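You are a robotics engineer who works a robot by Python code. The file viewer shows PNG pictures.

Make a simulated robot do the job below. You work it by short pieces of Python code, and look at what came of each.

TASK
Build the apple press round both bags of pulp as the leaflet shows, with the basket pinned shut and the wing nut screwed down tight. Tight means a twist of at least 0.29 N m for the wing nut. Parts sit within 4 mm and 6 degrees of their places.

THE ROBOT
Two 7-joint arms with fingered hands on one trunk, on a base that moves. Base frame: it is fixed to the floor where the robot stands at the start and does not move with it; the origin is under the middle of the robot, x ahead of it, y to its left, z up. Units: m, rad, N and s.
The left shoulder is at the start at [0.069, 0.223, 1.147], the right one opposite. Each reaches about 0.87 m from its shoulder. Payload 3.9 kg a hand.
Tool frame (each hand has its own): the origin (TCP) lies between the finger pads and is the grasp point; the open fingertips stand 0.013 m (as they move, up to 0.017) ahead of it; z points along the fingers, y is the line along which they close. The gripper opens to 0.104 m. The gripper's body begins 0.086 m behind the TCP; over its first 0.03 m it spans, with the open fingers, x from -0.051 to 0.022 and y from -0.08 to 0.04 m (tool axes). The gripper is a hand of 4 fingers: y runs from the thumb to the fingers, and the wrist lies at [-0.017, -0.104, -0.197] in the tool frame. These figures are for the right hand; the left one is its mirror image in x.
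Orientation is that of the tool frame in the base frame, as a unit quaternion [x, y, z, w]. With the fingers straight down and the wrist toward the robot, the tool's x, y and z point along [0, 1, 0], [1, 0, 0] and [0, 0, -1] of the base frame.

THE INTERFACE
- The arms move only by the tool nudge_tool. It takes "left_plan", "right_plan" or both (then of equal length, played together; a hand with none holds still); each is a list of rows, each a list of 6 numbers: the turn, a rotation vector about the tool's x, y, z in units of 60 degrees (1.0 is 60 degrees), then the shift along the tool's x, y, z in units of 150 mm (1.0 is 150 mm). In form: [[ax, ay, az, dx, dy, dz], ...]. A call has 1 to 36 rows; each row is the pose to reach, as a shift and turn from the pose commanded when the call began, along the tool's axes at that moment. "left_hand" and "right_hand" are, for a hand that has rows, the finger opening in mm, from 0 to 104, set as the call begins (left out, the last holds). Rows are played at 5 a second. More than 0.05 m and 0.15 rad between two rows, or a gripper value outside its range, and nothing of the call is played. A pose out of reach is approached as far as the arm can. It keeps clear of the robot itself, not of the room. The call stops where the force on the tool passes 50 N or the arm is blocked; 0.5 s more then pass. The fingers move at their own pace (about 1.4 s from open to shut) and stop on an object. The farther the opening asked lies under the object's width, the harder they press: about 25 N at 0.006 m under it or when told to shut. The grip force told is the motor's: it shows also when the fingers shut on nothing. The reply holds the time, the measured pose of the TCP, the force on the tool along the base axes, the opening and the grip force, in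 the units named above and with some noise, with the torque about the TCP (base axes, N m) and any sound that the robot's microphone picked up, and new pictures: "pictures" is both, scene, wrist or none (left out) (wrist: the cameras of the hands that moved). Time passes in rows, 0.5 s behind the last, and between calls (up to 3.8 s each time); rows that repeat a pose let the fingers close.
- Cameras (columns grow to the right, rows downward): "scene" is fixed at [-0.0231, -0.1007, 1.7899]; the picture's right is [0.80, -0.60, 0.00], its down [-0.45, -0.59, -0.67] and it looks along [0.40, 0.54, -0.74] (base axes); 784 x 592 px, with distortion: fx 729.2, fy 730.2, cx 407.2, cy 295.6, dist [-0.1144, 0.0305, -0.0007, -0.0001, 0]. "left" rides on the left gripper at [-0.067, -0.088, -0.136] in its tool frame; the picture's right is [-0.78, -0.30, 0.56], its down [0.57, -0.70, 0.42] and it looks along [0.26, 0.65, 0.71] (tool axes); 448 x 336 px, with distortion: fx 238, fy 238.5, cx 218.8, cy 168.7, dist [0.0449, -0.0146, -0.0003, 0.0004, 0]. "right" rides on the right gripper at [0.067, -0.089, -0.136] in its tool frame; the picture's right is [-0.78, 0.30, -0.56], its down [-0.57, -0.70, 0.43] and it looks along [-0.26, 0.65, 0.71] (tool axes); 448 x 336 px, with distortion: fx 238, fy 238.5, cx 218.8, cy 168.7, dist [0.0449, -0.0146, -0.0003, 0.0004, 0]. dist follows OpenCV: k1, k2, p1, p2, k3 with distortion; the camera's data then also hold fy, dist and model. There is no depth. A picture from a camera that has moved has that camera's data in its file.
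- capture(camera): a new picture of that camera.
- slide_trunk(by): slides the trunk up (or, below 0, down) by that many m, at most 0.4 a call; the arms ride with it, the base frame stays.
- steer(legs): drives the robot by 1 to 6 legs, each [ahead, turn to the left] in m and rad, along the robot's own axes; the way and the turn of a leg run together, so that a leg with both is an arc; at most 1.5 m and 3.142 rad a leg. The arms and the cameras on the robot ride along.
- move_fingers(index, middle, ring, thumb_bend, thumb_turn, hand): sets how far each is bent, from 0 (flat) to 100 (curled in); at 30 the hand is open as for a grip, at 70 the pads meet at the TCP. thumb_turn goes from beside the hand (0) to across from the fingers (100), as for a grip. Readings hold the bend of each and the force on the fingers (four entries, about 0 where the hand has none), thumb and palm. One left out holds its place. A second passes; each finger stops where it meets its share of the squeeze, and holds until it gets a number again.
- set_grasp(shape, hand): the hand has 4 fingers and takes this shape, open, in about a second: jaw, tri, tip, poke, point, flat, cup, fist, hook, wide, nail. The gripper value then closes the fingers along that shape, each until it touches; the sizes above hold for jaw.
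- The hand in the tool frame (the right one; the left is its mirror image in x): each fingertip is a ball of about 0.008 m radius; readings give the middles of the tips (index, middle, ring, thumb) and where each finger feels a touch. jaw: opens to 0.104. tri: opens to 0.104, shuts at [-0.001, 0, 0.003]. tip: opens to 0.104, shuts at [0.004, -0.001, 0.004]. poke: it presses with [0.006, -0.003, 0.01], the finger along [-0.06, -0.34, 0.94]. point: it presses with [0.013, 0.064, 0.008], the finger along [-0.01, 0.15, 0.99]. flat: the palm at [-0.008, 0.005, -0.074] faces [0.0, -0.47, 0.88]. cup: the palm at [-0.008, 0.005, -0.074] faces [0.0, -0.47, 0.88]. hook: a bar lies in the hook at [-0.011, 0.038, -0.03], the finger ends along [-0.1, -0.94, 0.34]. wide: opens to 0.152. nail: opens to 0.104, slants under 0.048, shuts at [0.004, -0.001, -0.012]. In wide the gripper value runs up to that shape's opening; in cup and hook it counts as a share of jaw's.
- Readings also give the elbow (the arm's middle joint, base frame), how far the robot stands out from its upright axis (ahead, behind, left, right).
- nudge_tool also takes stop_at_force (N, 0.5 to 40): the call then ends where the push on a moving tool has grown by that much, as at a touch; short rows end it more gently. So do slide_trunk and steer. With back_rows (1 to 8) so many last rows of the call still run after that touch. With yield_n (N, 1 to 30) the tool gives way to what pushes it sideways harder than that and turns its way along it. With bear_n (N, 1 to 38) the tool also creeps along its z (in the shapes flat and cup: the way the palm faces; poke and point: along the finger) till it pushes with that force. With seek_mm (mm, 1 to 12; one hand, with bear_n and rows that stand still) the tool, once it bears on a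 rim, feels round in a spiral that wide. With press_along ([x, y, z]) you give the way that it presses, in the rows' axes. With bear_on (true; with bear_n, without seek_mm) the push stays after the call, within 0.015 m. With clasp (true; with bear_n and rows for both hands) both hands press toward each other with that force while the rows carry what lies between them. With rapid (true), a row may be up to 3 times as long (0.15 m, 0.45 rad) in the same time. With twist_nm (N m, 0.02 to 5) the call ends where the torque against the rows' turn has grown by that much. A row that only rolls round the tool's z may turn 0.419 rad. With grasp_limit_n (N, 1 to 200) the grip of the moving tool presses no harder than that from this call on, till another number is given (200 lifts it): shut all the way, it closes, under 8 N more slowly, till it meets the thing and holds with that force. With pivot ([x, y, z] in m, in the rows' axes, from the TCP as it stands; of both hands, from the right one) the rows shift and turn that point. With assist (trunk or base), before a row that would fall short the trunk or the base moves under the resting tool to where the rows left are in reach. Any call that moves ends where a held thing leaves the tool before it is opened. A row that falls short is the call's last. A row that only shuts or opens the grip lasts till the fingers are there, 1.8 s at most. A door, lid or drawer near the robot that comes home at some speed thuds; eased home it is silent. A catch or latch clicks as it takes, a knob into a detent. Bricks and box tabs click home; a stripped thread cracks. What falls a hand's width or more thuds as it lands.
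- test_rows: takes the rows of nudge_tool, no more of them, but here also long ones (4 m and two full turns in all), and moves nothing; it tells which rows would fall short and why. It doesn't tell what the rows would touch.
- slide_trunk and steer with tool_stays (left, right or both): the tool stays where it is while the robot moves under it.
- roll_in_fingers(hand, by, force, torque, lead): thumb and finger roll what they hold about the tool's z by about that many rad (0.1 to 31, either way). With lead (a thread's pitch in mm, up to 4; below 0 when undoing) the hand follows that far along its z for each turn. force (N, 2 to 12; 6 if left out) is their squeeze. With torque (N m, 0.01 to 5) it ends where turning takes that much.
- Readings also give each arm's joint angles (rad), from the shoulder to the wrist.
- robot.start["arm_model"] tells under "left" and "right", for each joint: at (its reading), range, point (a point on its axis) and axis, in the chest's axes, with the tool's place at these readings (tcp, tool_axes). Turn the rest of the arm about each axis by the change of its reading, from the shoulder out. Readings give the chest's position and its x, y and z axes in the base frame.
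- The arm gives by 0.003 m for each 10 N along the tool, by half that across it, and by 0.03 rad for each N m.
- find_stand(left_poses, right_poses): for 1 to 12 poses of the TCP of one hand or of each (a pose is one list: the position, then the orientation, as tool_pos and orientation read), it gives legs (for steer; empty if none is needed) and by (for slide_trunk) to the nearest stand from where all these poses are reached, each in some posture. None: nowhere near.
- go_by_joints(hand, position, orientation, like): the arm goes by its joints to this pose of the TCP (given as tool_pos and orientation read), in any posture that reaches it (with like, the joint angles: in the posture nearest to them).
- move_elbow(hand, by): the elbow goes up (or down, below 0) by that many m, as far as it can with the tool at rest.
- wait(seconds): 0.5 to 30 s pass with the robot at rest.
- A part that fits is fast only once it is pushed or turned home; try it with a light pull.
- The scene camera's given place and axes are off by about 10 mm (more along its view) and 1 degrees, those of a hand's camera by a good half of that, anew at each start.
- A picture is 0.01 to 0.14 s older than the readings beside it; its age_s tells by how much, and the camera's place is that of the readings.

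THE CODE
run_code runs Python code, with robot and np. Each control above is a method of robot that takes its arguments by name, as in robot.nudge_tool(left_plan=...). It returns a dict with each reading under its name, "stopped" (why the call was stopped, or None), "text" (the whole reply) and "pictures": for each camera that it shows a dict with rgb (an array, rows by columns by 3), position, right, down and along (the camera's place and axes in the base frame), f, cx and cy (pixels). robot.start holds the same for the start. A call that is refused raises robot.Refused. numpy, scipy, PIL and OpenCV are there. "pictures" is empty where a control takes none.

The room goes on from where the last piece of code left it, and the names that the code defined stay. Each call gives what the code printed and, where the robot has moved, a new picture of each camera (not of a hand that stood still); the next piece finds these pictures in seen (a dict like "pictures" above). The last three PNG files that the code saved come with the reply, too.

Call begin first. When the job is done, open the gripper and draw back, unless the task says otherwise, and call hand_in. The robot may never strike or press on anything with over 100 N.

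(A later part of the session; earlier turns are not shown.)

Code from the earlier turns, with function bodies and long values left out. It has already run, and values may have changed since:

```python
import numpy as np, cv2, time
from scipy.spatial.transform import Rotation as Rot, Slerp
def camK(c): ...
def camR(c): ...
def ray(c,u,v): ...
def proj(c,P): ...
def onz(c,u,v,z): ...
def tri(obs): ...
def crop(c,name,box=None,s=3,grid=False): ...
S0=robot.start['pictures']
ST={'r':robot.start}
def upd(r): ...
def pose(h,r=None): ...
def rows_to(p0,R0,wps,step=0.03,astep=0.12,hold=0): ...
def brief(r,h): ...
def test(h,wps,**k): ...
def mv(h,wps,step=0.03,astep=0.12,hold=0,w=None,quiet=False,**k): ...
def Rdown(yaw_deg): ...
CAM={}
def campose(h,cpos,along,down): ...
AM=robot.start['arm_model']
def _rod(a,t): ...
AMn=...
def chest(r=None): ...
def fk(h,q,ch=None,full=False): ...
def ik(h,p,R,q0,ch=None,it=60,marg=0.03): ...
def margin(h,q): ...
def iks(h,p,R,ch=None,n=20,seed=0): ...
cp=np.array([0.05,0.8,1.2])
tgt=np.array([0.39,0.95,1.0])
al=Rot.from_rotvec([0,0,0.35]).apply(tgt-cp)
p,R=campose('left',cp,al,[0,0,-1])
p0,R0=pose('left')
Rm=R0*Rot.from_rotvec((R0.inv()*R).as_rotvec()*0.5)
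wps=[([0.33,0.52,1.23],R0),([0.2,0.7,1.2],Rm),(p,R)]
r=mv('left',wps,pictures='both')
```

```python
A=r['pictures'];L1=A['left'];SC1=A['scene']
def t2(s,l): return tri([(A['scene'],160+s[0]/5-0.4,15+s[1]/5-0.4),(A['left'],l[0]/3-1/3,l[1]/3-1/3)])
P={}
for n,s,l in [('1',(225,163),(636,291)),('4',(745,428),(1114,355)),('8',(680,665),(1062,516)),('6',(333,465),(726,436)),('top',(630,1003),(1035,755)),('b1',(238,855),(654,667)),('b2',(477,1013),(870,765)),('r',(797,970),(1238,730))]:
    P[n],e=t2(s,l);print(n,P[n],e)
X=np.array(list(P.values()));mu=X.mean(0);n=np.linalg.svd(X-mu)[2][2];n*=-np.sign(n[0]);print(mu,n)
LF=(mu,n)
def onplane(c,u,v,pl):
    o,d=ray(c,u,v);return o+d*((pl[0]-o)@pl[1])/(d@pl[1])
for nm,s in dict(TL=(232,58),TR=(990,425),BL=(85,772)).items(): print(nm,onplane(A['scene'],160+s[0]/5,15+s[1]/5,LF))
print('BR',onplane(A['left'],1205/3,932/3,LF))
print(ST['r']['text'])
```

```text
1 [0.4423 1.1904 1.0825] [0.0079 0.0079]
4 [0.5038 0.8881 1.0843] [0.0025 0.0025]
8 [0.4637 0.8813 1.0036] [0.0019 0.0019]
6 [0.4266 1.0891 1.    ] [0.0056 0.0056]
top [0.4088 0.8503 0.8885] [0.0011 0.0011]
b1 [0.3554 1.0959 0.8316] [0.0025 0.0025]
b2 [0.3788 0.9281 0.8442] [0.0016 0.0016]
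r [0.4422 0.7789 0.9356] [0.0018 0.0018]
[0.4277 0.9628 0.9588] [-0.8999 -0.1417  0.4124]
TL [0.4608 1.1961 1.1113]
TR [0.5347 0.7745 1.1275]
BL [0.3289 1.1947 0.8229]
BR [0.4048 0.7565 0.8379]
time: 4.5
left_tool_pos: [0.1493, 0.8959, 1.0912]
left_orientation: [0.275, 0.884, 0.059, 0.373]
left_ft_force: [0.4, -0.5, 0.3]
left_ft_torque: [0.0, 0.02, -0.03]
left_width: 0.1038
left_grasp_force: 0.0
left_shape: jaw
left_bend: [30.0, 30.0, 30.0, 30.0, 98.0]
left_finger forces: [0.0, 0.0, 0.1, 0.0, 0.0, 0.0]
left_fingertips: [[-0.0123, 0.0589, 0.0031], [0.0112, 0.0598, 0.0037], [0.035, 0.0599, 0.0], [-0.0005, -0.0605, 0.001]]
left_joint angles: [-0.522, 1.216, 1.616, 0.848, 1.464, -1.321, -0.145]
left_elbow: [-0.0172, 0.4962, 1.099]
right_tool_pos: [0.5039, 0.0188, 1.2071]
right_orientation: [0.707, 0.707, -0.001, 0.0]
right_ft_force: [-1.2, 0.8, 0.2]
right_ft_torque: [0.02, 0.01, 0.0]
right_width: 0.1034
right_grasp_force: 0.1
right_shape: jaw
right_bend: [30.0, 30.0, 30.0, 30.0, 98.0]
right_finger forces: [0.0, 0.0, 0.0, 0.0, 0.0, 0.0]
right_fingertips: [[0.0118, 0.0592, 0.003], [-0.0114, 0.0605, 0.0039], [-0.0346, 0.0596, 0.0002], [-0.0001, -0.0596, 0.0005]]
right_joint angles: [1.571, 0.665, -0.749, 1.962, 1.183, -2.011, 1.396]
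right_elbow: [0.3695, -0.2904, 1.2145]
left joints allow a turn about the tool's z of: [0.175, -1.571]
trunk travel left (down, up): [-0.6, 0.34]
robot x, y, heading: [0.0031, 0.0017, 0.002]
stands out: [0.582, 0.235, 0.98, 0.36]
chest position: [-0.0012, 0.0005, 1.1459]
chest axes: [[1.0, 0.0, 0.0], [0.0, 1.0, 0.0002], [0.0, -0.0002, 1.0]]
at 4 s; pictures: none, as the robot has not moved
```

```python
def lookpose(h,cpos,tgt,pix,roll):
    # tool pose with the camera at cpos, tgt seen at pixel pix; roll about that ray (0: picture upright)
    cpos=np.array(cpos,float);d=np.array(tgt)-cpos;d/=np.linalg.norm(d)
    dn=np.array([0,0,-1.]) if abs(d[2])<0.97 else np.array([-1.,0,0])
    dn=dn-d*(dn@d);dn/=np.linalg.norm(dn)
    Rw=np.array([np.cross(dn,d),dn,d]).T
    e=np.array([(pix[0]-218.8)/238,(pix[1]-168.7)/238,1.]);e/=np.linalg.norm(e)
    y=np.array([0,1.,0]);y-=e*(y@e);y/=np.linalg.norm(y)
    Rc=np.array([np.cross(y,e),y,e]).T
    Rcam=Rot.from_rotvec(d*roll).as_matrix()@Rw@Rc.T
    R=Rot.from_matrix(Rcam@CAM[h][1].T);return cpos-R.apply(CAM[h][0]),R
def boxpts(lo,hi,h):
    B=np.array([[x,y,z] for x in(lo[0],hi[0]) for y in(lo[1],hi[1]) for z in(lo[2],hi[2])])
    if h=='left':B[:,0]*=-1
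    return B
FIST=boxpts([-0.051,-0.052,-0.129],[0.029,0.042,-0.01],'left')
def search(tgt,dist=0.21,n=400):
    rng=np.random.default_rng(1);res=[];q0=ST['r']['left_joint angles']
    for i in range(n):
        d=LF[1]+rng.normal(0,0.25,3);d/=np.linalg.norm(d)
        cp=tgt+d*dist;pix=(rng.uniform(300,345),rng.uniform(130,200));roll=rng.uniform(-0.8,0.8)
        p,R=lookpose('left',cp,tgt,pix,roll)
        W=p+R.apply(FIST);cl=((W-LF[0])@LF[1]).min()
        if cl<0.035 or W[:,2].min()<0.89: continue
        q,e=ik('left',p,R,q0,it=30)
        if e>1e-3 or q[3]<0.35: continue
        res.append((d@LF[1],cl,p,R,q,pix,roll))
    res.sort(key=lambda x:-x[0]);return res
for tgt in ([0.43,0.84,0.94],[0.48,0.88,1.03],[0.45,1.0,1.0]):
    res=search(np.array(tgt));print(len(res))
    for x in res[:3]:print(x[0],x[1],x[2],x[4],x[5],x[6])
```

```text
77
0.9927733519229014 0.05722725927529745 [0.3395 0.9125 0.9265] [ 0.0397  1.1584  1.0535  0.6131  1.4616 -0.9172 -0.8076] (342.83493806346894, 132.95620012116083) 0.21894303895389333
0.9923943017742973 0.0526890290182507 [0.3492 0.8987 0.9334] [ 0.0096  1.1334  1.0277  0.7117  1.4394 -0.9476 -0.6847] (322.492872534044, 150.83796065482278) 0.20880064613194582
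0.9919221364188268 0.04995273754241169 [0.344  0.8926 0.9232] [-0.0054  1.1545  0.9673  0.7093  1.4101 -0.9778 -0.6093] (312.38220580388503, 133.68734903019921) 0.19534353149254913
71
0.9907470187103355 0.04136931026673741 [0.3981 0.9117 0.9958] [ 0.2239  1.287   0.8442  0.4999  1.4183 -0.8758 -0.0575] (325.222339963908, 173.4224388958456) -0.39997065610878196
0.9893441397784096 0.038457785151603884 [0.3901 0.8853 0.9817] [ 0.0892  1.2598  0.7957  0.6754  1.3552 -1.001   0.274 ] (318.19735879063387, 140.22299179215312) -0.5313258081438678
0.9878143905391241 0.047442276528200045 [0.3821 0.9014 0.9927] [ 0.1428  1.3377  0.6801  0.5921  1.3219 -0.9887  0.3622] (342.37900790912283, 162.18865634913107) -0.6026796297686732
3
0.8706179285649562 0.055785250443380396 [0.3697 0.97   0.9623] [ 0.2686  1.2463  0.6042  0.4902  0.9015 -0.6455  0.9691] (323.8150263433662, 172.8105811260275) -0.7457723991735901
0.7598887972861952 0.046213064140943186 [0.3767 0.9682 0.9797] [ 0.217   1.1238  0.6704  0.726   0.4031 -0.6941  1.3003] (309.55363977878267, 183.1979292753838) -0.5465312183523553
0.6139397056693067 0.05426377456489587 [0.3714 0.979  1.0088] [ 0.2676  1.269   0.3661  0.6323  0.3958 -0.6726  0.9577] (304.14400345601024, 174.2226534541931) 0.1862140657518564
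at 4 s; pictures: none, as the robot has not moved
```

```python
upd(robot.set_grasp(shape='fist',hand='left'))
LV=[]
for tgt in ([0.48,0.88,1.03],[0.43,0.84,0.94]):
    x=search(np.array(tgt),dist=0.215)[0];print(x[1],x[2])
    r=mv('left',[(x[2],x[3])],step=0.02,hold=2,pictures='wrist')
    LV.append(r['pictures']['left'])
    crop(LV[-1],'lv%d.png'%len(LV),(130,0,448,336),4)
```

```text
0.049277351545686555 [0.3929 0.92   1.0087]
left t 9.4 pos [0.3897 0.9182 1.0075] q [0.205 0.88  0.034 0.428] F [-0.3, 0.5, -0.8] T [0.01, -0.02, 0.01] w 0.0 g 0.1  
    ["left joints allow a turn about the tool's z of: [0.0, 0.0]"]
0.06219112603491194 [0.335  0.9113 0.9281]
left t 11.5 pos [0.3357 0.912  0.9246] q [0.418 0.854 0.182 0.252] F [-0.1, 0.7, 0.1] T [-0.02, 0.01, -0.02] w 0.0 g 0.1  
    ["left joints allow a turn about the tool's z of: [0.0, -1.92]"]
at 11 s; pictures: scene, left, lv1.png, lv2.png
```

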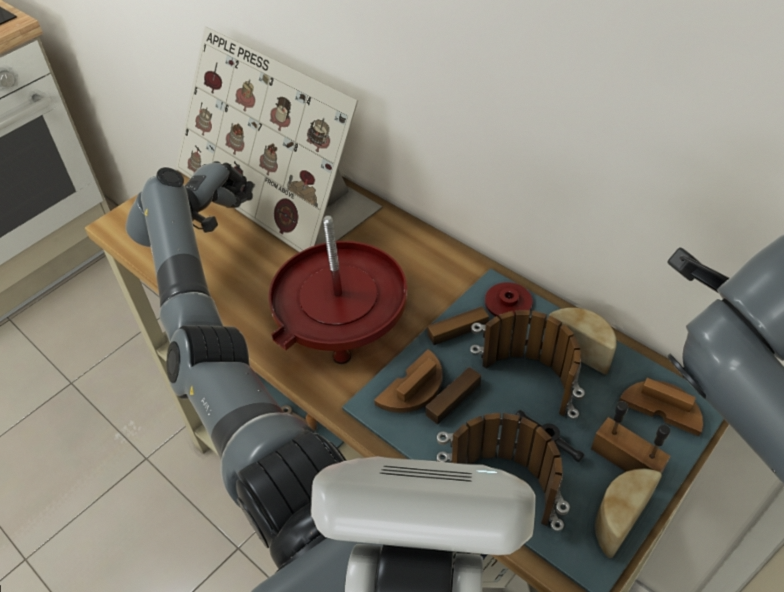

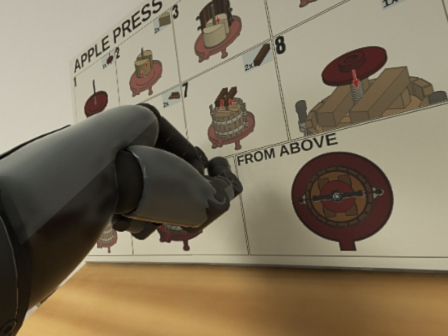

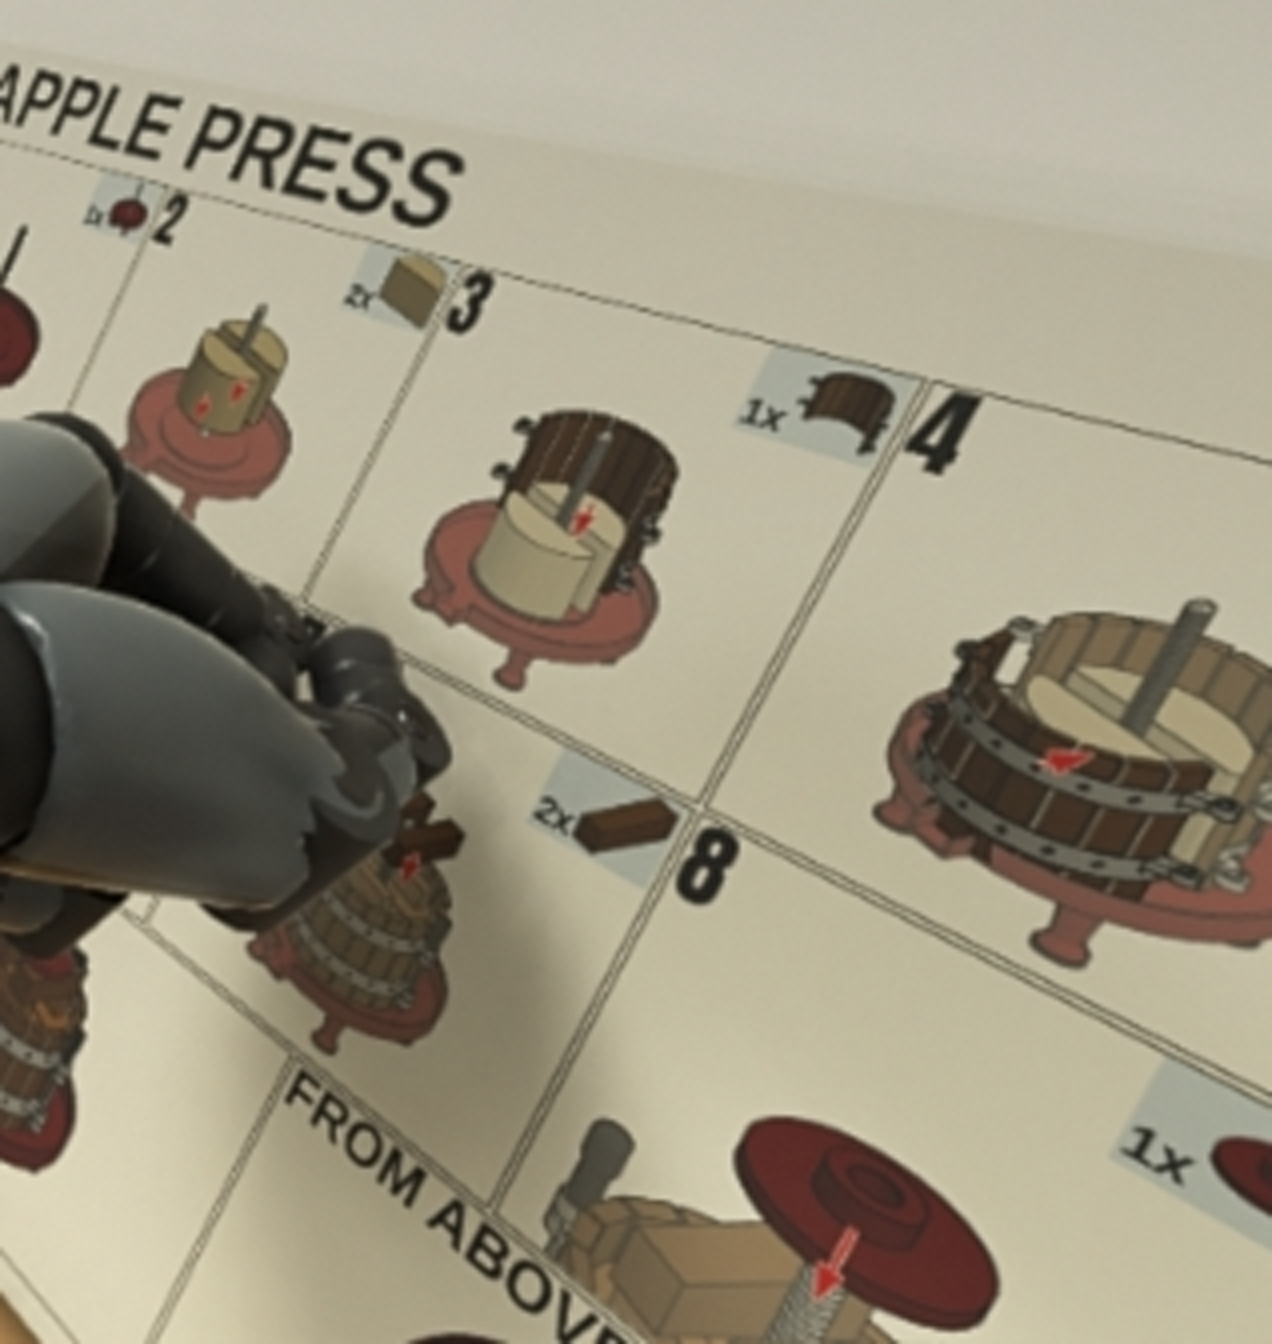

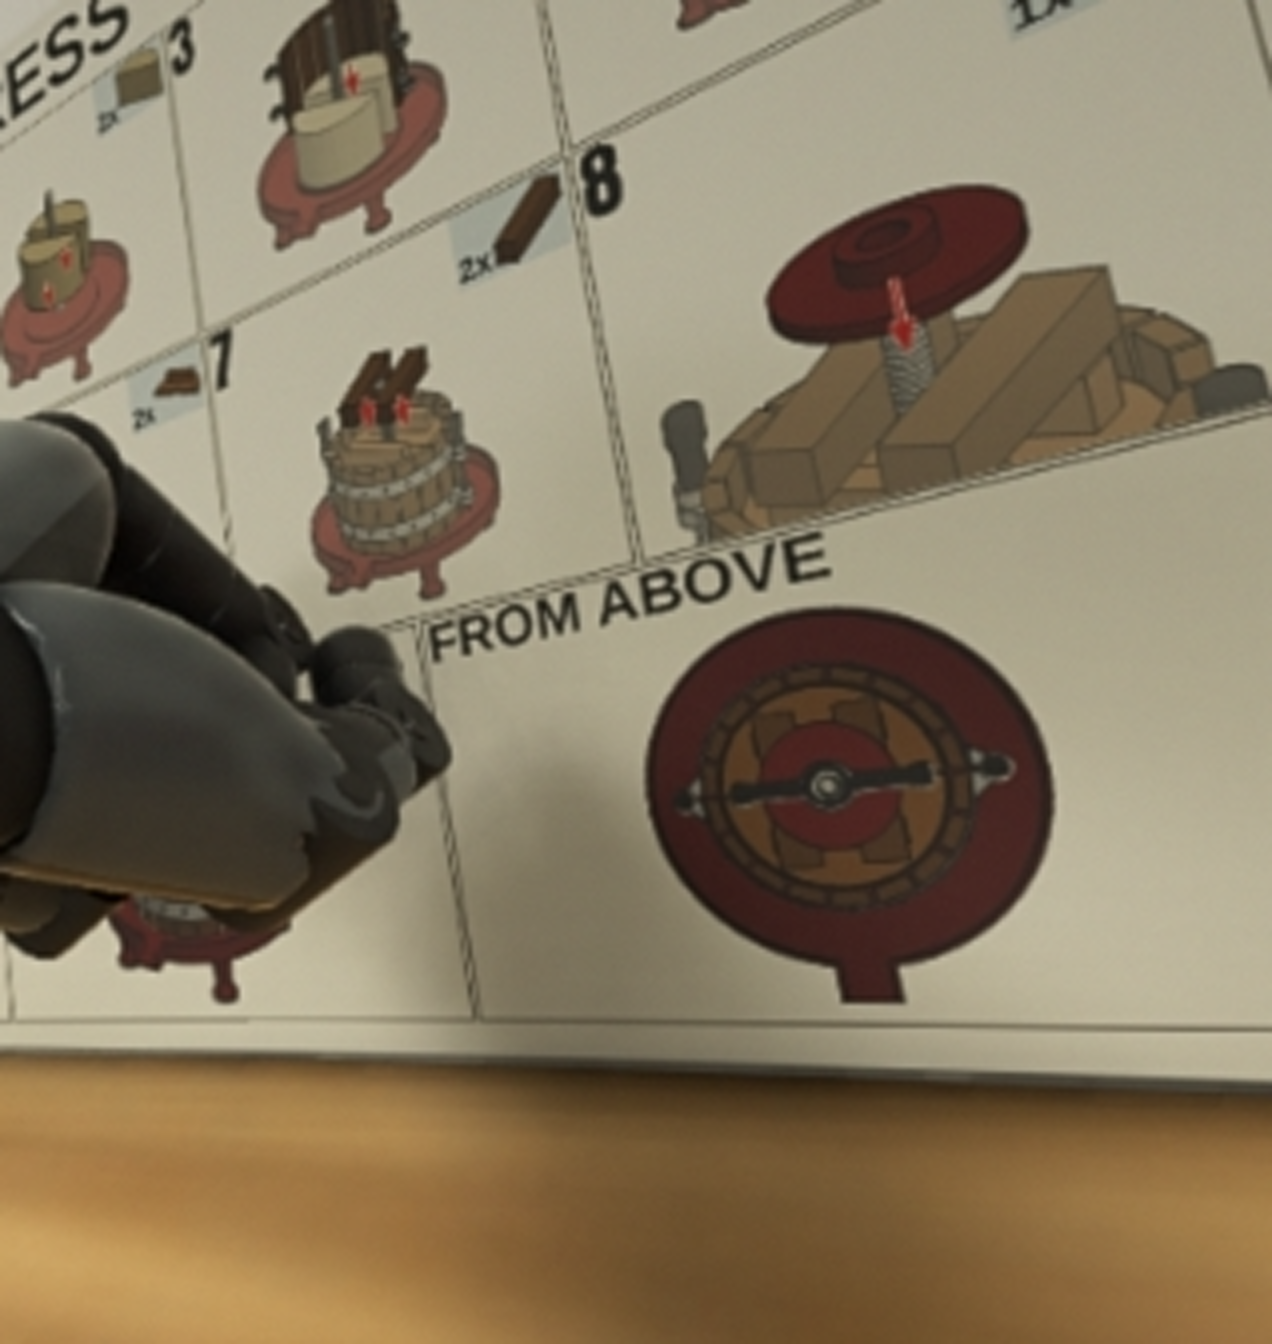

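```python
p0,R0=pose('left')
r=mv('left',[([0.2,0.88,1.05],R0)])
best=[]
for roll in np.arange(-3,3.2,0.3):
    p,R=lookpose('left',[0.03,0.62,1.2],[0.05,0.2,0.1],(330,150),roll)
    q,e=ik('left',p,R,ST['r']['left_joint angles'])
    if e<1e-3: print(round(roll,1),p,margin('left',q).min(),(pose('left')[1].inv()*R).magnitude())
```

```text
left t 13.3 pos [0.2027 0.8809 1.0525] q [0.418 0.854 0.182 0.252] F [0.2, 0.0, 0.5] T [0.05, 0.02, 0.01] w 0.0 g 0.1  
    ["left joints allow a turn about the tool's z of: [0.349, -2.443]"]
at 13 s; pictures: scene, left
```

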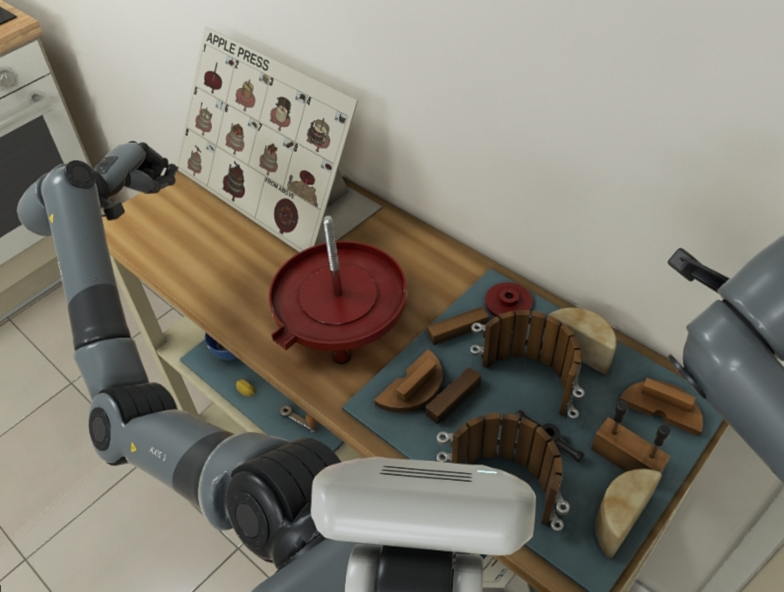

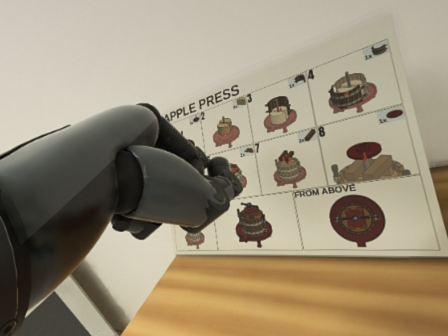

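```python
rng=np.random.default_rng(0);res=[]
for i in range(500):
    cp=np.array([rng.uniform(-0.1,0.2),rng.uniform(0.35,0.7),rng.uniform(0.9,1.2)])
    pix=(rng.uniform(330,400),rng.uniform(100,260));roll=rng.uniform(-3.1,3.1)
    p,R=lookpose('left',cp,[0.08,0.1,0.2],pix,roll)
    if p[0]>0.17 and p[2]<1.0: continue
    q,e=ik('left',p,R,robot.start['left_joint angles'],it=25)
    if e<1e-3: res.append((np.abs(q-robot.start['left_joint angles']).max(),margin('left',q).min(),p,R,q,cp,pix))
res.sort(key=lambda x:x[0])
for x in res[:8]:print(x[0],x[1],x[2],x[3].as_matrix().T.round(2).tolist(),x[4],x[6])
```

```text
0.5522443071697043 0.047479237037639566 [0.242  0.4673 1.0207] [[0.45, 0.86, -0.23], [0.87, -0.48, -0.1], [-0.2, -0.15, -0.97]] [-0.5398  0.8178  1.2241  2.2788  1.893  -1.9597 -0.2522] (395.0591900436, 228.03081230296084)
0.6140609586892511 0.10745990465409982 [0.1527 0.5498 0.8222] [[-0.66, 0.7, -0.26], [0.65, 0.35, -0.68], [-0.38, -0.62, -0.69]] [-0.6624  0.6149  0.8852  1.9509  1.2403 -1.8997  0.2603] (343.12554010094493, 207.60426142669908)
0.6853573390890185 0.035212725239376574 [0.1437 0.5303 0.9352] [[-0.4, 0.84, -0.37], [0.88, 0.25, -0.4], [-0.24, -0.49, -0.84]] [-0.7134  0.5436  1.2449  2.1996  1.541  -1.9719  0.1157] (352.20254936670256, 242.3784421818726)
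0.6871667654367262 0.03951198001944989 [0.2007 0.5089 1.0395] [[0.47, 0.79, -0.4], [0.86, -0.5, 0.01], [-0.19, -0.35, -0.92]] [-0.7188  0.8968  1.3402  1.9967  2.1551 -1.9676 -0.3872] (359.3743153163563, 258.0273391456117)
0.6890958340487136 0.15064617111109402 [0.077  0.5387 0.7505] [[-0.63, 0.76, -0.17], [0.55, 0.28, -0.78], [-0.55, -0.58, -0.6]] [-0.7405  0.5399  0.7461  1.8715  1.0725 -1.8565  0.0785] (355.39961411541805, 144.1147411226006)
0.7082148845144595 0.13905746720599743 [0.1535 0.5244 0.8055] [[-0.05, 0.97, -0.24], [0.85, -0.09, -0.52], [-0.52, -0.23, -0.82]] [-0.6666  0.5208  0.8114  2.1158  1.1497 -1.8681 -0.3238] (367.44310636685617, 152.83503476814474)
0.7257728038196142 0.07994524027255645 [0.0054 0.596  0.7973] [[-0.84, 0.46, -0.28], [0.48, 0.43, -0.76], [-0.23, -0.78, -0.58]] [-0.7798  0.562   1.0677  1.6111  1.2619 -1.9272  0.0939] (335.2592886410948, 188.16719932692877)
0.7282878948978292 0.04677219002181143 [0.1248 0.631  0.9856] [[-0.05, 0.93, -0.36], [0.97, -0.04, -0.22], [-0.22, -0.36, -0.91]] [-0.7823  0.8589  1.356   1.7332  1.7459 -1.9604 -0.3922] (390.2859797989553, 221.63554502477973)
at 13 s; pictures: none, as the robot has not moved
```

```python
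x=res[7];p,R=x[2]+[-0.02,0,0.0],x[3]
test('left',[(p,R)])
r=mv('left',[(p,R)],pictures='wrist');crop(r['pictures']['left'],'l.png');B1=r['pictures']['left']
```

```text
every row is in reach
left fingertips at the last pose, as now bent (base frame): [[0.11, 0.643, 1.038], [0.107, 0.661, 1.032], [0.106, 0.681, 1.03], [0.123, 0.617, 1.005]]
left t 15.8 pos [0.1019 0.63   0.9833] q [ 0.69   0.692 -0.207  0.049] F [-0.7, 0.3, -0.1] T [-0.01, -0.01, 0.03] w 0.0 g 0.1  
    ["left joints allow a turn about the tool's z of: [0.698, -1.745]"]
at 16 s; pictures: scene, left, l.png
```

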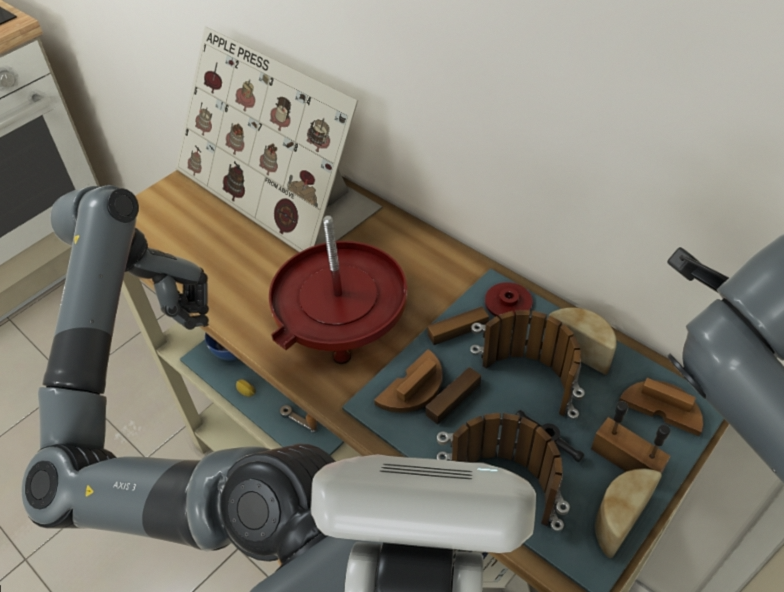

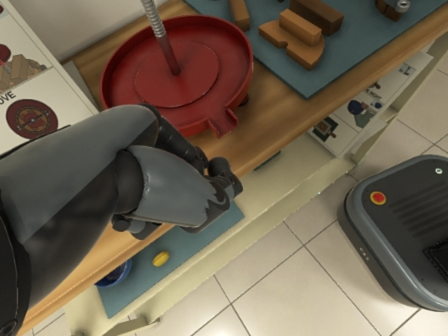

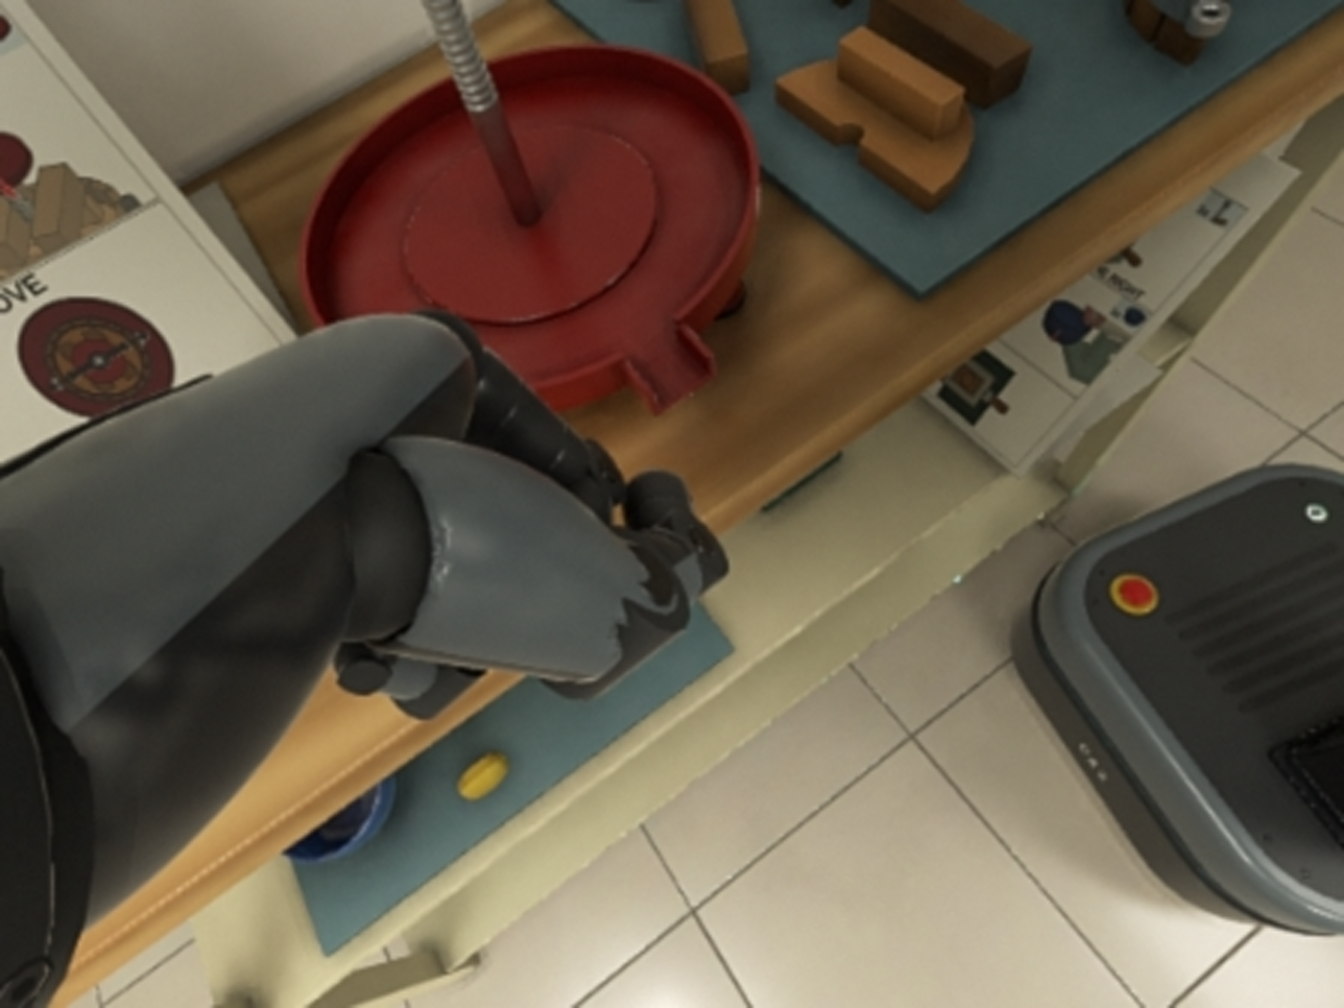

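```python
for n,(u,v,z) in dict(FLlow=(1015,640,0.05),Fmid=(1130,520,0.25),FR=(1280,465,0.25),BL=(1290,925,0.08),Lmid=(1110,820,0.05),legL=(470,965,0),legR=(1075,490,0)).items(): print(n,onz(B1,u/3,v/3,z))
print(tri([(B1,530/3,220/3),(SC1,338,294.5)]))
print('matFL',tri([(B1,921/3,297/3),(SC1,343,410)]))
print('spout',tri([(B1,655/3,412/3),(SC1,271.5,338)]),tri([(B1,715/3,372/3),(SC1,286,349)]))
for u,v in [(1344,85),(900,415),(55,1005)]:print(onz(B1,u/3,v/3,0.83))
```

```text
FLlow [0.1852 0.1901 0.05  ]
Fmid [0.2325 0.0626 0.25  ]
FR [ 0.219  -0.1282  0.25  ]
BL [-0.215   0.1295  0.08  ]
Lmid [-0.0577  0.2234  0.05  ]
legL [0.1069 1.0948 0.    ]
legR [ 0.3629 -0.0537  0.    ]
(array([0.3676, 0.6088, 0.9016]), array([0.0058, 0.0058]))
matFL (array([0.2598, 0.444 , 0.8563]), array([0.0083, 0.0083]))
spout (array([0.231 , 0.5954, 0.9007]), array([0.0078, 0.0078])) (array([0.2383, 0.5638, 0.8996]), array([0.0079, 0.0079]))
[0.2805 0.1663 0.83  ]
[0.2082 0.476  0.83  ]
[0.1201 0.9238 0.83  ]
at 16 s; pictures: none, as the robot has not moved
```

```python
rng=np.random.default_rng(0);res=[];qc=np.array(ST['r']['left_joint angles'])
for i in range(600):
    cp=np.array([rng.uniform(-0.2,0.1),rng.uniform(0.45,0.75),rng.uniform(0.9,1.2)])
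    pix=(rng.uniform(330,400),rng.uniform(100,260));roll=rng.uniform(-3.1,3.1)
    p,R=lookpose('left',cp,[-0.45,0.15,0.0],pix,roll)
    if p[0]>0.05 and p[2]<1.0: continue
    q,e=ik('left',p,R,qc,it=25)
    if e<1e-3: res.append((np.abs(q-qc).max(),margin('left',q).min(),p,R,q,cp,pix))
res.sort(key=lambda x:x[0])
for x in res[:4]:print(x[0],x[1],x[2],x[3].as_matrix().T.round(2).tolist(),x[4],x[6])
x=res[0];test('left',[(x[2],x[3])])
```

```text
0.27364810426756425 0.09815020988776024 [-0.0014  0.5731  0.872 ] [[-0.16, 0.92, -0.35], [0.81, -0.08, -0.58], [-0.56, -0.38, -0.74]] [-1.0413  0.6214  1.0987  1.9256  1.5244 -1.909  -0.5054] (343.9178060255905, 248.72184219631822)
0.28224524522075173 0.030000000000000027 [0.0338 0.5806 0.9348] [[0.21, 0.87, -0.45], [0.8, -0.41, -0.43], [-0.56, -0.27, -0.78]] [-1.1219  0.8314  1.1828  1.8606  1.833  -1.9734 -0.7312] (352.20254936670256, 242.3784421818726)
0.30749077521302914 0.03203921552289346 [-0.0041  0.5976  0.9655] [[-0.43, 0.9, -0.11], [0.74, 0.28, -0.61], [-0.51, -0.34, -0.79]] [-1.1199  0.6372  1.3509  2.0425  1.5071 -1.9393 -0.2026] (372.9655766709864, 252.49245181119645)
0.32144537550286395 0.056813609620771865 [-0.0229  0.5634  0.8661] [[0.09, 0.91, -0.41], [0.8, -0.31, -0.51], [-0.59, -0.29, -0.75]] [-1.0695  0.6047  1.0811  1.9244  1.5622 -1.9503 -0.7704] (342.41719458618223, 231.15799640186012)
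every row is in reach
left fingertips at the last pose, as now bent (base frame): [[0.028, 0.588, 0.919], [0.023, 0.605, 0.914], [0.021, 0.625, 0.912], [0.026, 0.56, 0.884]]
at 16 s; pictures: scene
```

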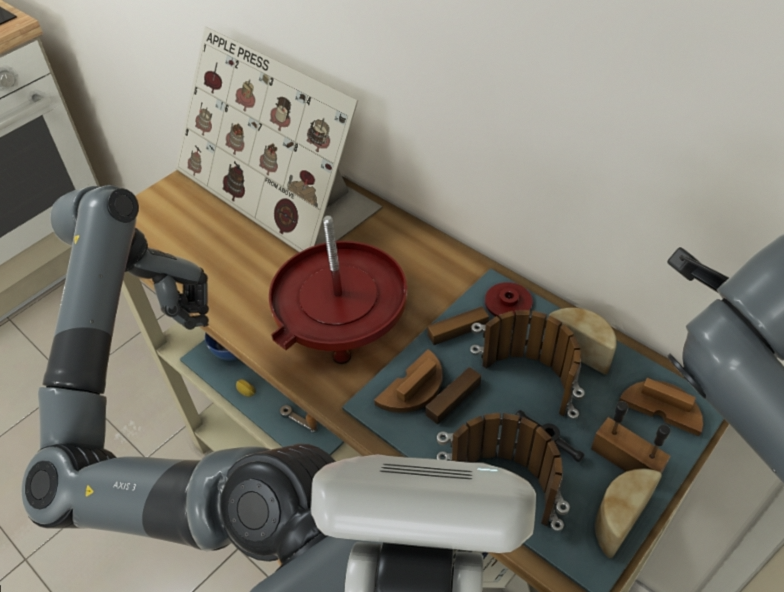

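```python
r=mv('left',[(x[2],x[3])],pictures='wrist');crop(r['pictures']['left'],'l.png',s=2)
wps=[([0.12,0.55,1.05],Rdown(10)),([0.27,0.45,1.12],Rdown(0))]
test('left',wps)
```

```text
left t 17.4 pos [-0.0003  0.5715  0.8703] q [ 0.643  0.674 -0.356 -0.077] F [0.1, -0.3, 0.6] T [0.01, 0.0, -0.03] w 0.0 g 0.1  
    ["left joints allow a turn about the tool's z of: [0.873, -1.571]"]
every row is in reach
left fingertips at the last pose, as now bent (base frame): [[0.264, 0.442, 1.177], [0.262, 0.461, 1.178], [0.26, 0.48, 1.183], [0.285, 0.43, 1.14]]
at 17 s; pictures: scene, left, l.png
```

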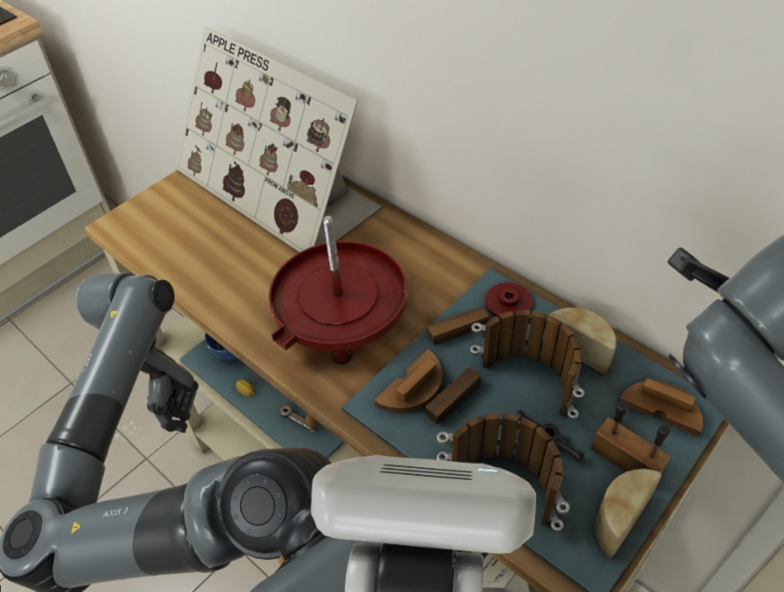

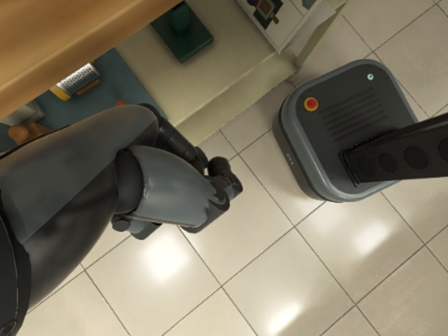

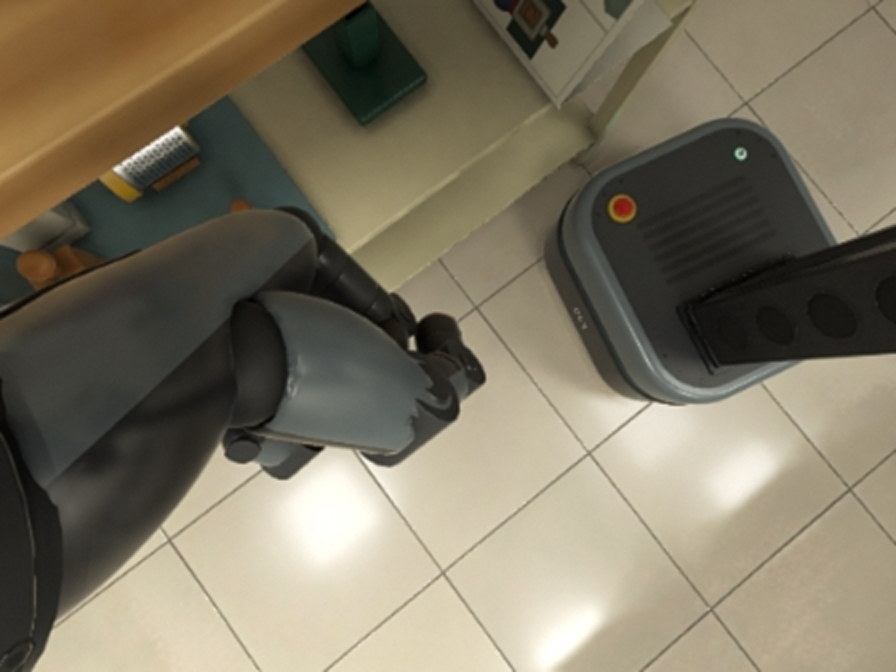

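```python
r=mv('left',[([0.02,0.57,1.0],pose('left')[1]*Rot.from_rotvec([0,0,0]))]+wps)
r=upd(robot.slide_trunk(by=0.2));print(r['chest position'],r['left_tool_pos'],r['right_tool_pos'],r['stopped'])
r=upd(robot.steer(legs=[[-0.13,0]]));print(r['robot x, y, heading'],r['stopped'],r['pictures']['scene']['position'])
```

```text
left t 18.7 pos [0.0166 0.5711 0.9731] q [ 0.643  0.674 -0.355 -0.079] F [0.0, -0.2, -0.4] T [-0.02, -0.01, -0.02] w 0.0 g 0.1  
    ['left hand out of reach, approached as far as the arm can: row 4 (row 4: joint 1, 6 at its end (1 is at the shoulder); short by 0.004 m and 0.0 rad)', "left joints allow a turn about the tool's z of: [0.0, -0.873]"]
[0.0002, 0.0008, 1.3459] [0.016, 0.5722, 1.1713] [0.5042, 0.0198, 1.4063] None
[-0.1317, 0.0047, -0.0] None [-0.0231 -0.1007  1.7899]
at 23 s; pictures: scene, right, left
```

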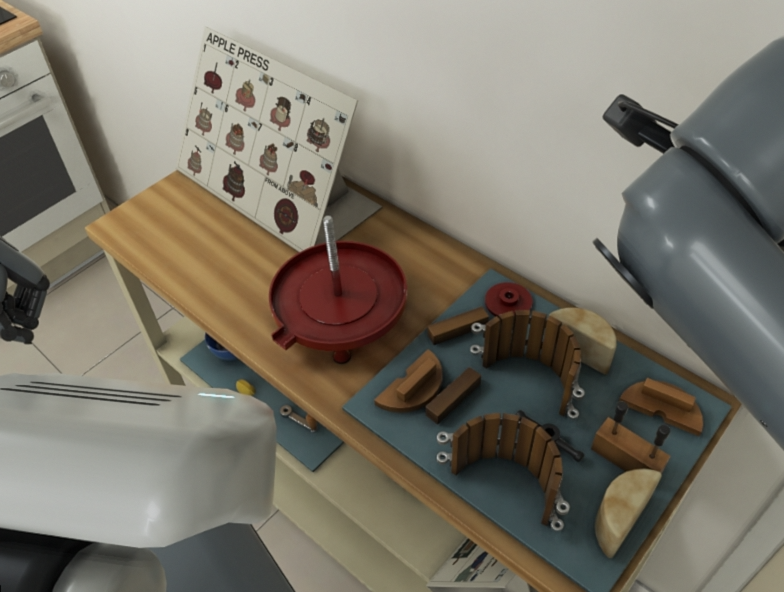

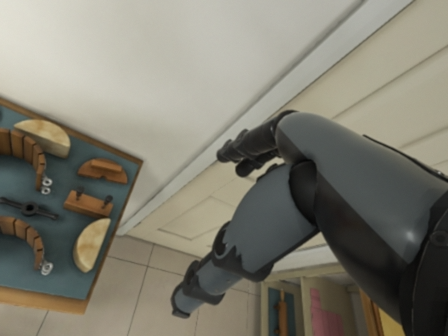

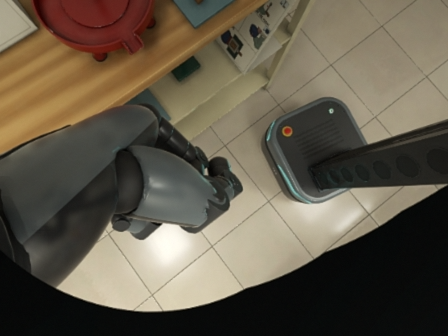

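```python
SC2=seen['scene'];R2=seen['right'];crop(SC2,'s.png',(330,250,760,592),4)
def short(r): return 'out of reach' in r['text'] or 'short by' in r['text']
wps=[([0.0,0.55,1.15],Rdown(10)),([0.17,0.42,1.25],Rdown(0))]
test('left',wps);r=mv('left',wps)
```

```text
left hand would fall short: row 3, 4 (row 3: joint 1, 4 at its end (1 is at the shoulder); short by 0.08 m and 0.07 rad; another posture of the arm reaches the last pose; with assist the robot looks for a place from which the rows are in reach)
left fingertips at the last pose, as now bent (base frame): [[0.164, 0.411, 1.306], [0.162, 0.43, 1.306], [0.16, 0.449, 1.311], [0.185, 0.398, 1.269]]
left t 26.2 pos [0.0307 0.5289 1.1677] q [0.654 0.757 0.    0.   ] F [0.6, -0.6, 0.3] T [-0.04, 0.0, 0.01] w 0.0 g 0.0  
    ['left hand out of reach, approached as far as the arm can: row 9 (row 9: joint 1, 4 at its end (1 is at the shoulder); short by 0.019 m and 0.017 rad)', "left joints allow a turn about the tool's z of: [1.92, 0.0]"]
at 26 s; pictures: scene, left, s.png
```

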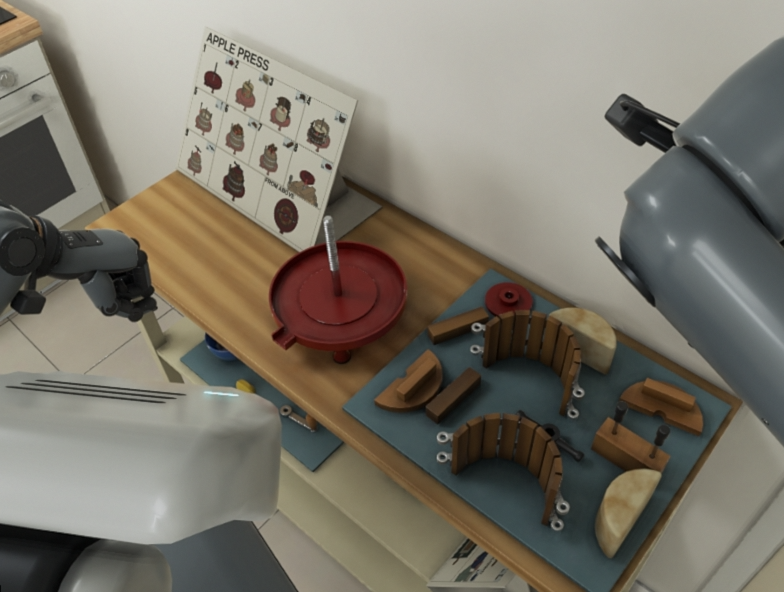

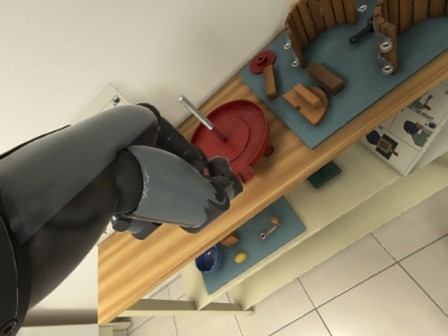

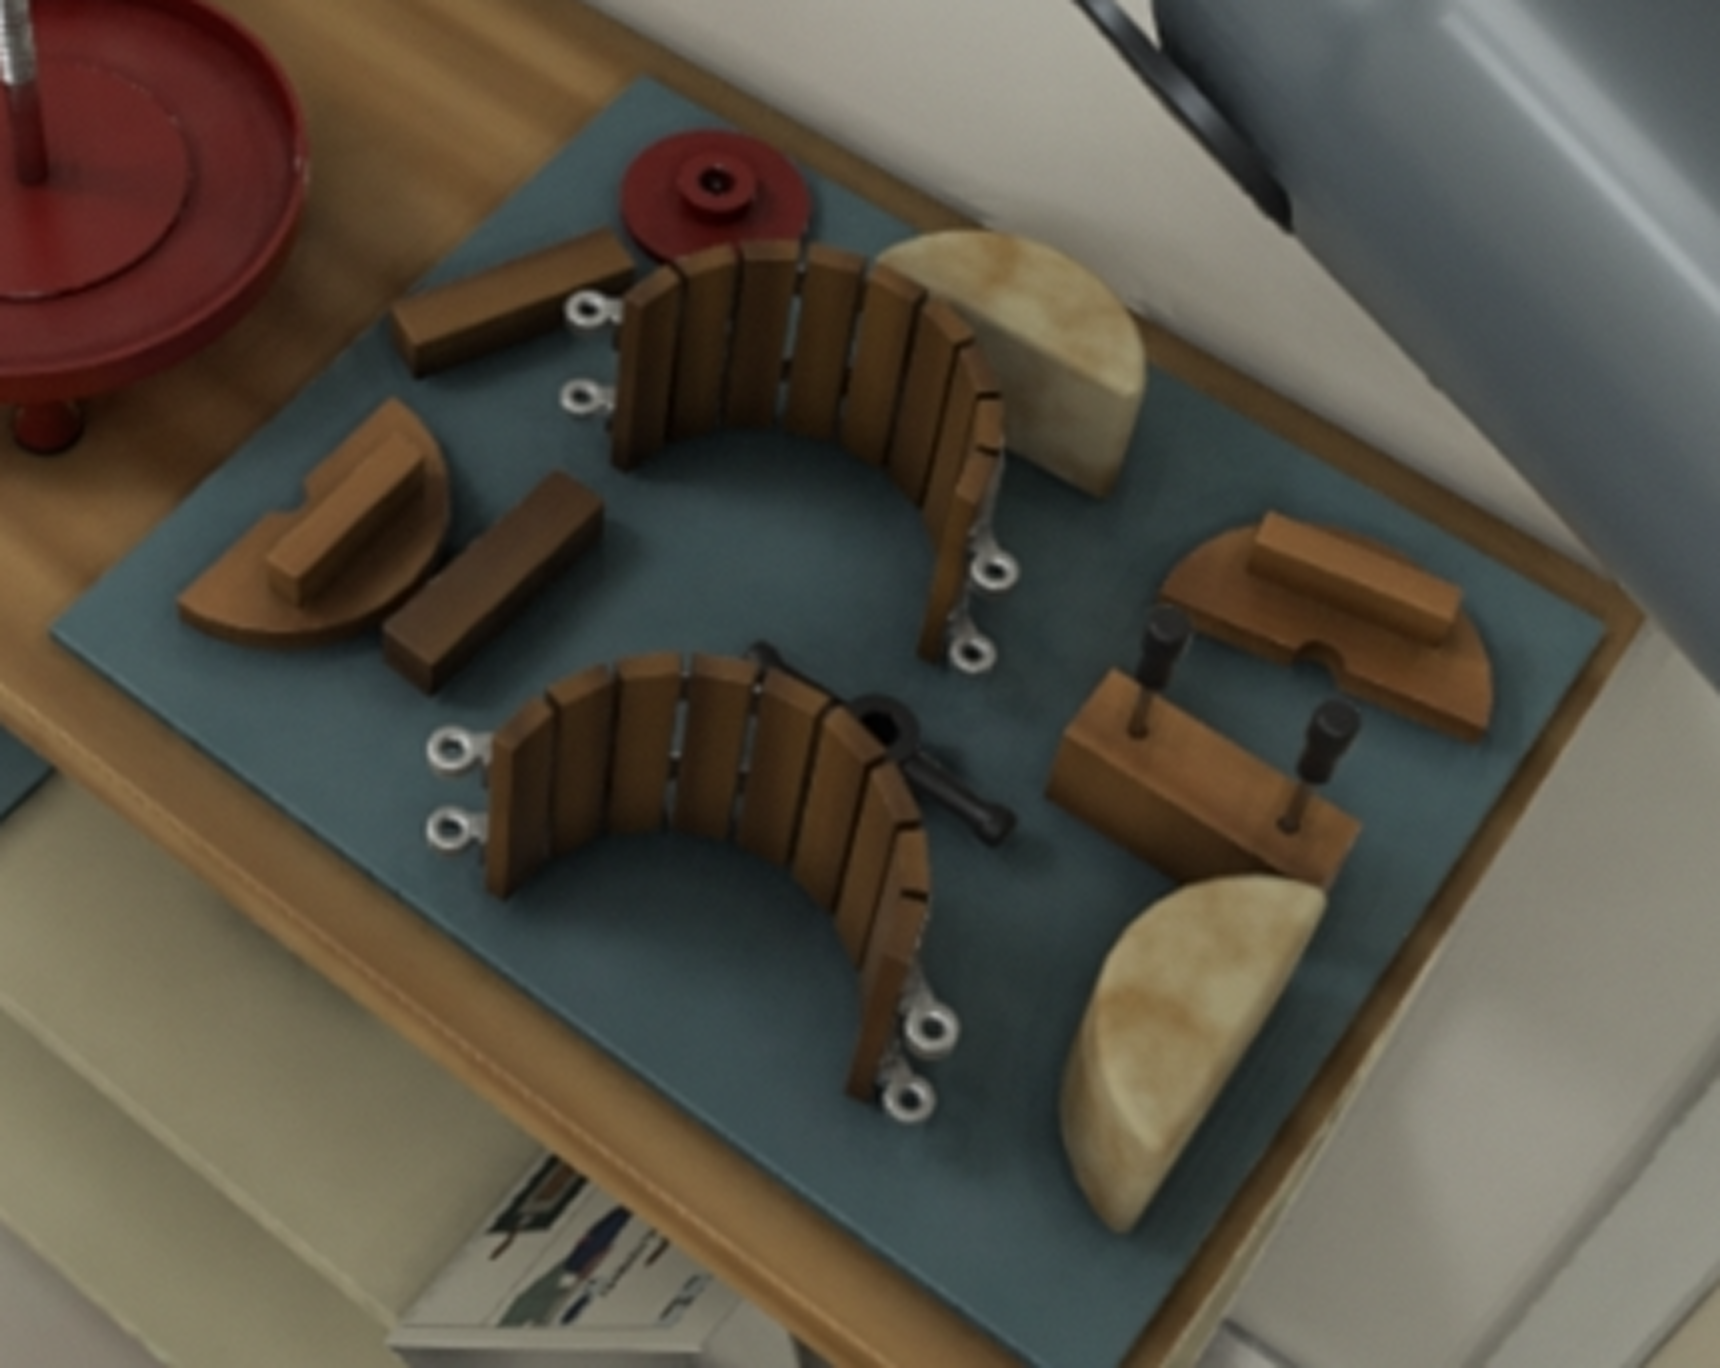

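```python
def ok(h,wps,verbose=True):
    p0,R0=pose(h);rows=rows_to(p0,R0,wps,step=0.04,astep=0.14)
    if len(rows)>36: rows=rows_to(p0,R0,wps,step=0.1,astep=0.3)
    t=robot.test_rows(**{h+'_plan':rows})['text']
    g='every row is in reach' in t
    if not g and verbose: print(t.split('\n')[0])
    return g
def go(h,wps,**k):
    if not ok(h,wps): raise RuntimeError('path not in reach')
    r=mv(h,wps,**k)
    if short(r): brief(r,h); raise RuntimeError('fell short')
    return r
r=go('left',[([0.15,0.56,1.2],Rdown(10)),([0.27,0.42,1.27],Rdown(0))])
print(r['left_joint angles'],r['left_elbow'],r['stands out'])
```

```text
left t 29.1 pos [0.2666 0.4188 1.271 ] q [ 0.707  0.708 -0.004  0.   ] F [-0.2, 0.1, -0.4] T [0.01, -0.01, 0.01] w 0.0 g 0.0  
    ["left joints allow a turn about the tool's z of: [2.094, -1.571]"]
[-0.569, 1.244, 1.005, 2.412, 1.457, -1.466, 0.452] [-0.1358, 0.4997, 1.2936] [0.582, 0.235, 0.566, 0.359]
at 29 s; pictures: scene, left
```

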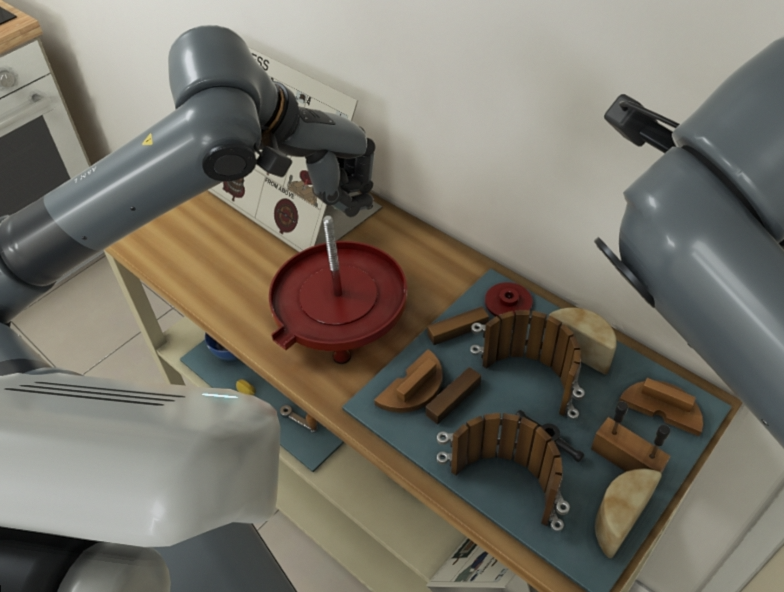

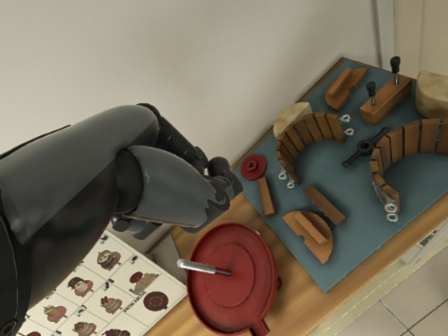

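```python
r=upd(robot.steer(legs=[[0,np.radians(102)],[0.223,0],[0,np.radians(-90)]]));print(r['robot x, y, heading'],r['stopped'],r['chest position'],r['chest axes'])
```

```text
[-0.1728, 0.2235, 0.142] None [-0.1723, 0.223, 1.3456] [[0.9892, 0.1463, 0.0001], [-0.1463, 0.9892, -0.0006], [-0.0002, 0.0006, 1.0]]
at 39 s; pictures: scene, right, left
```

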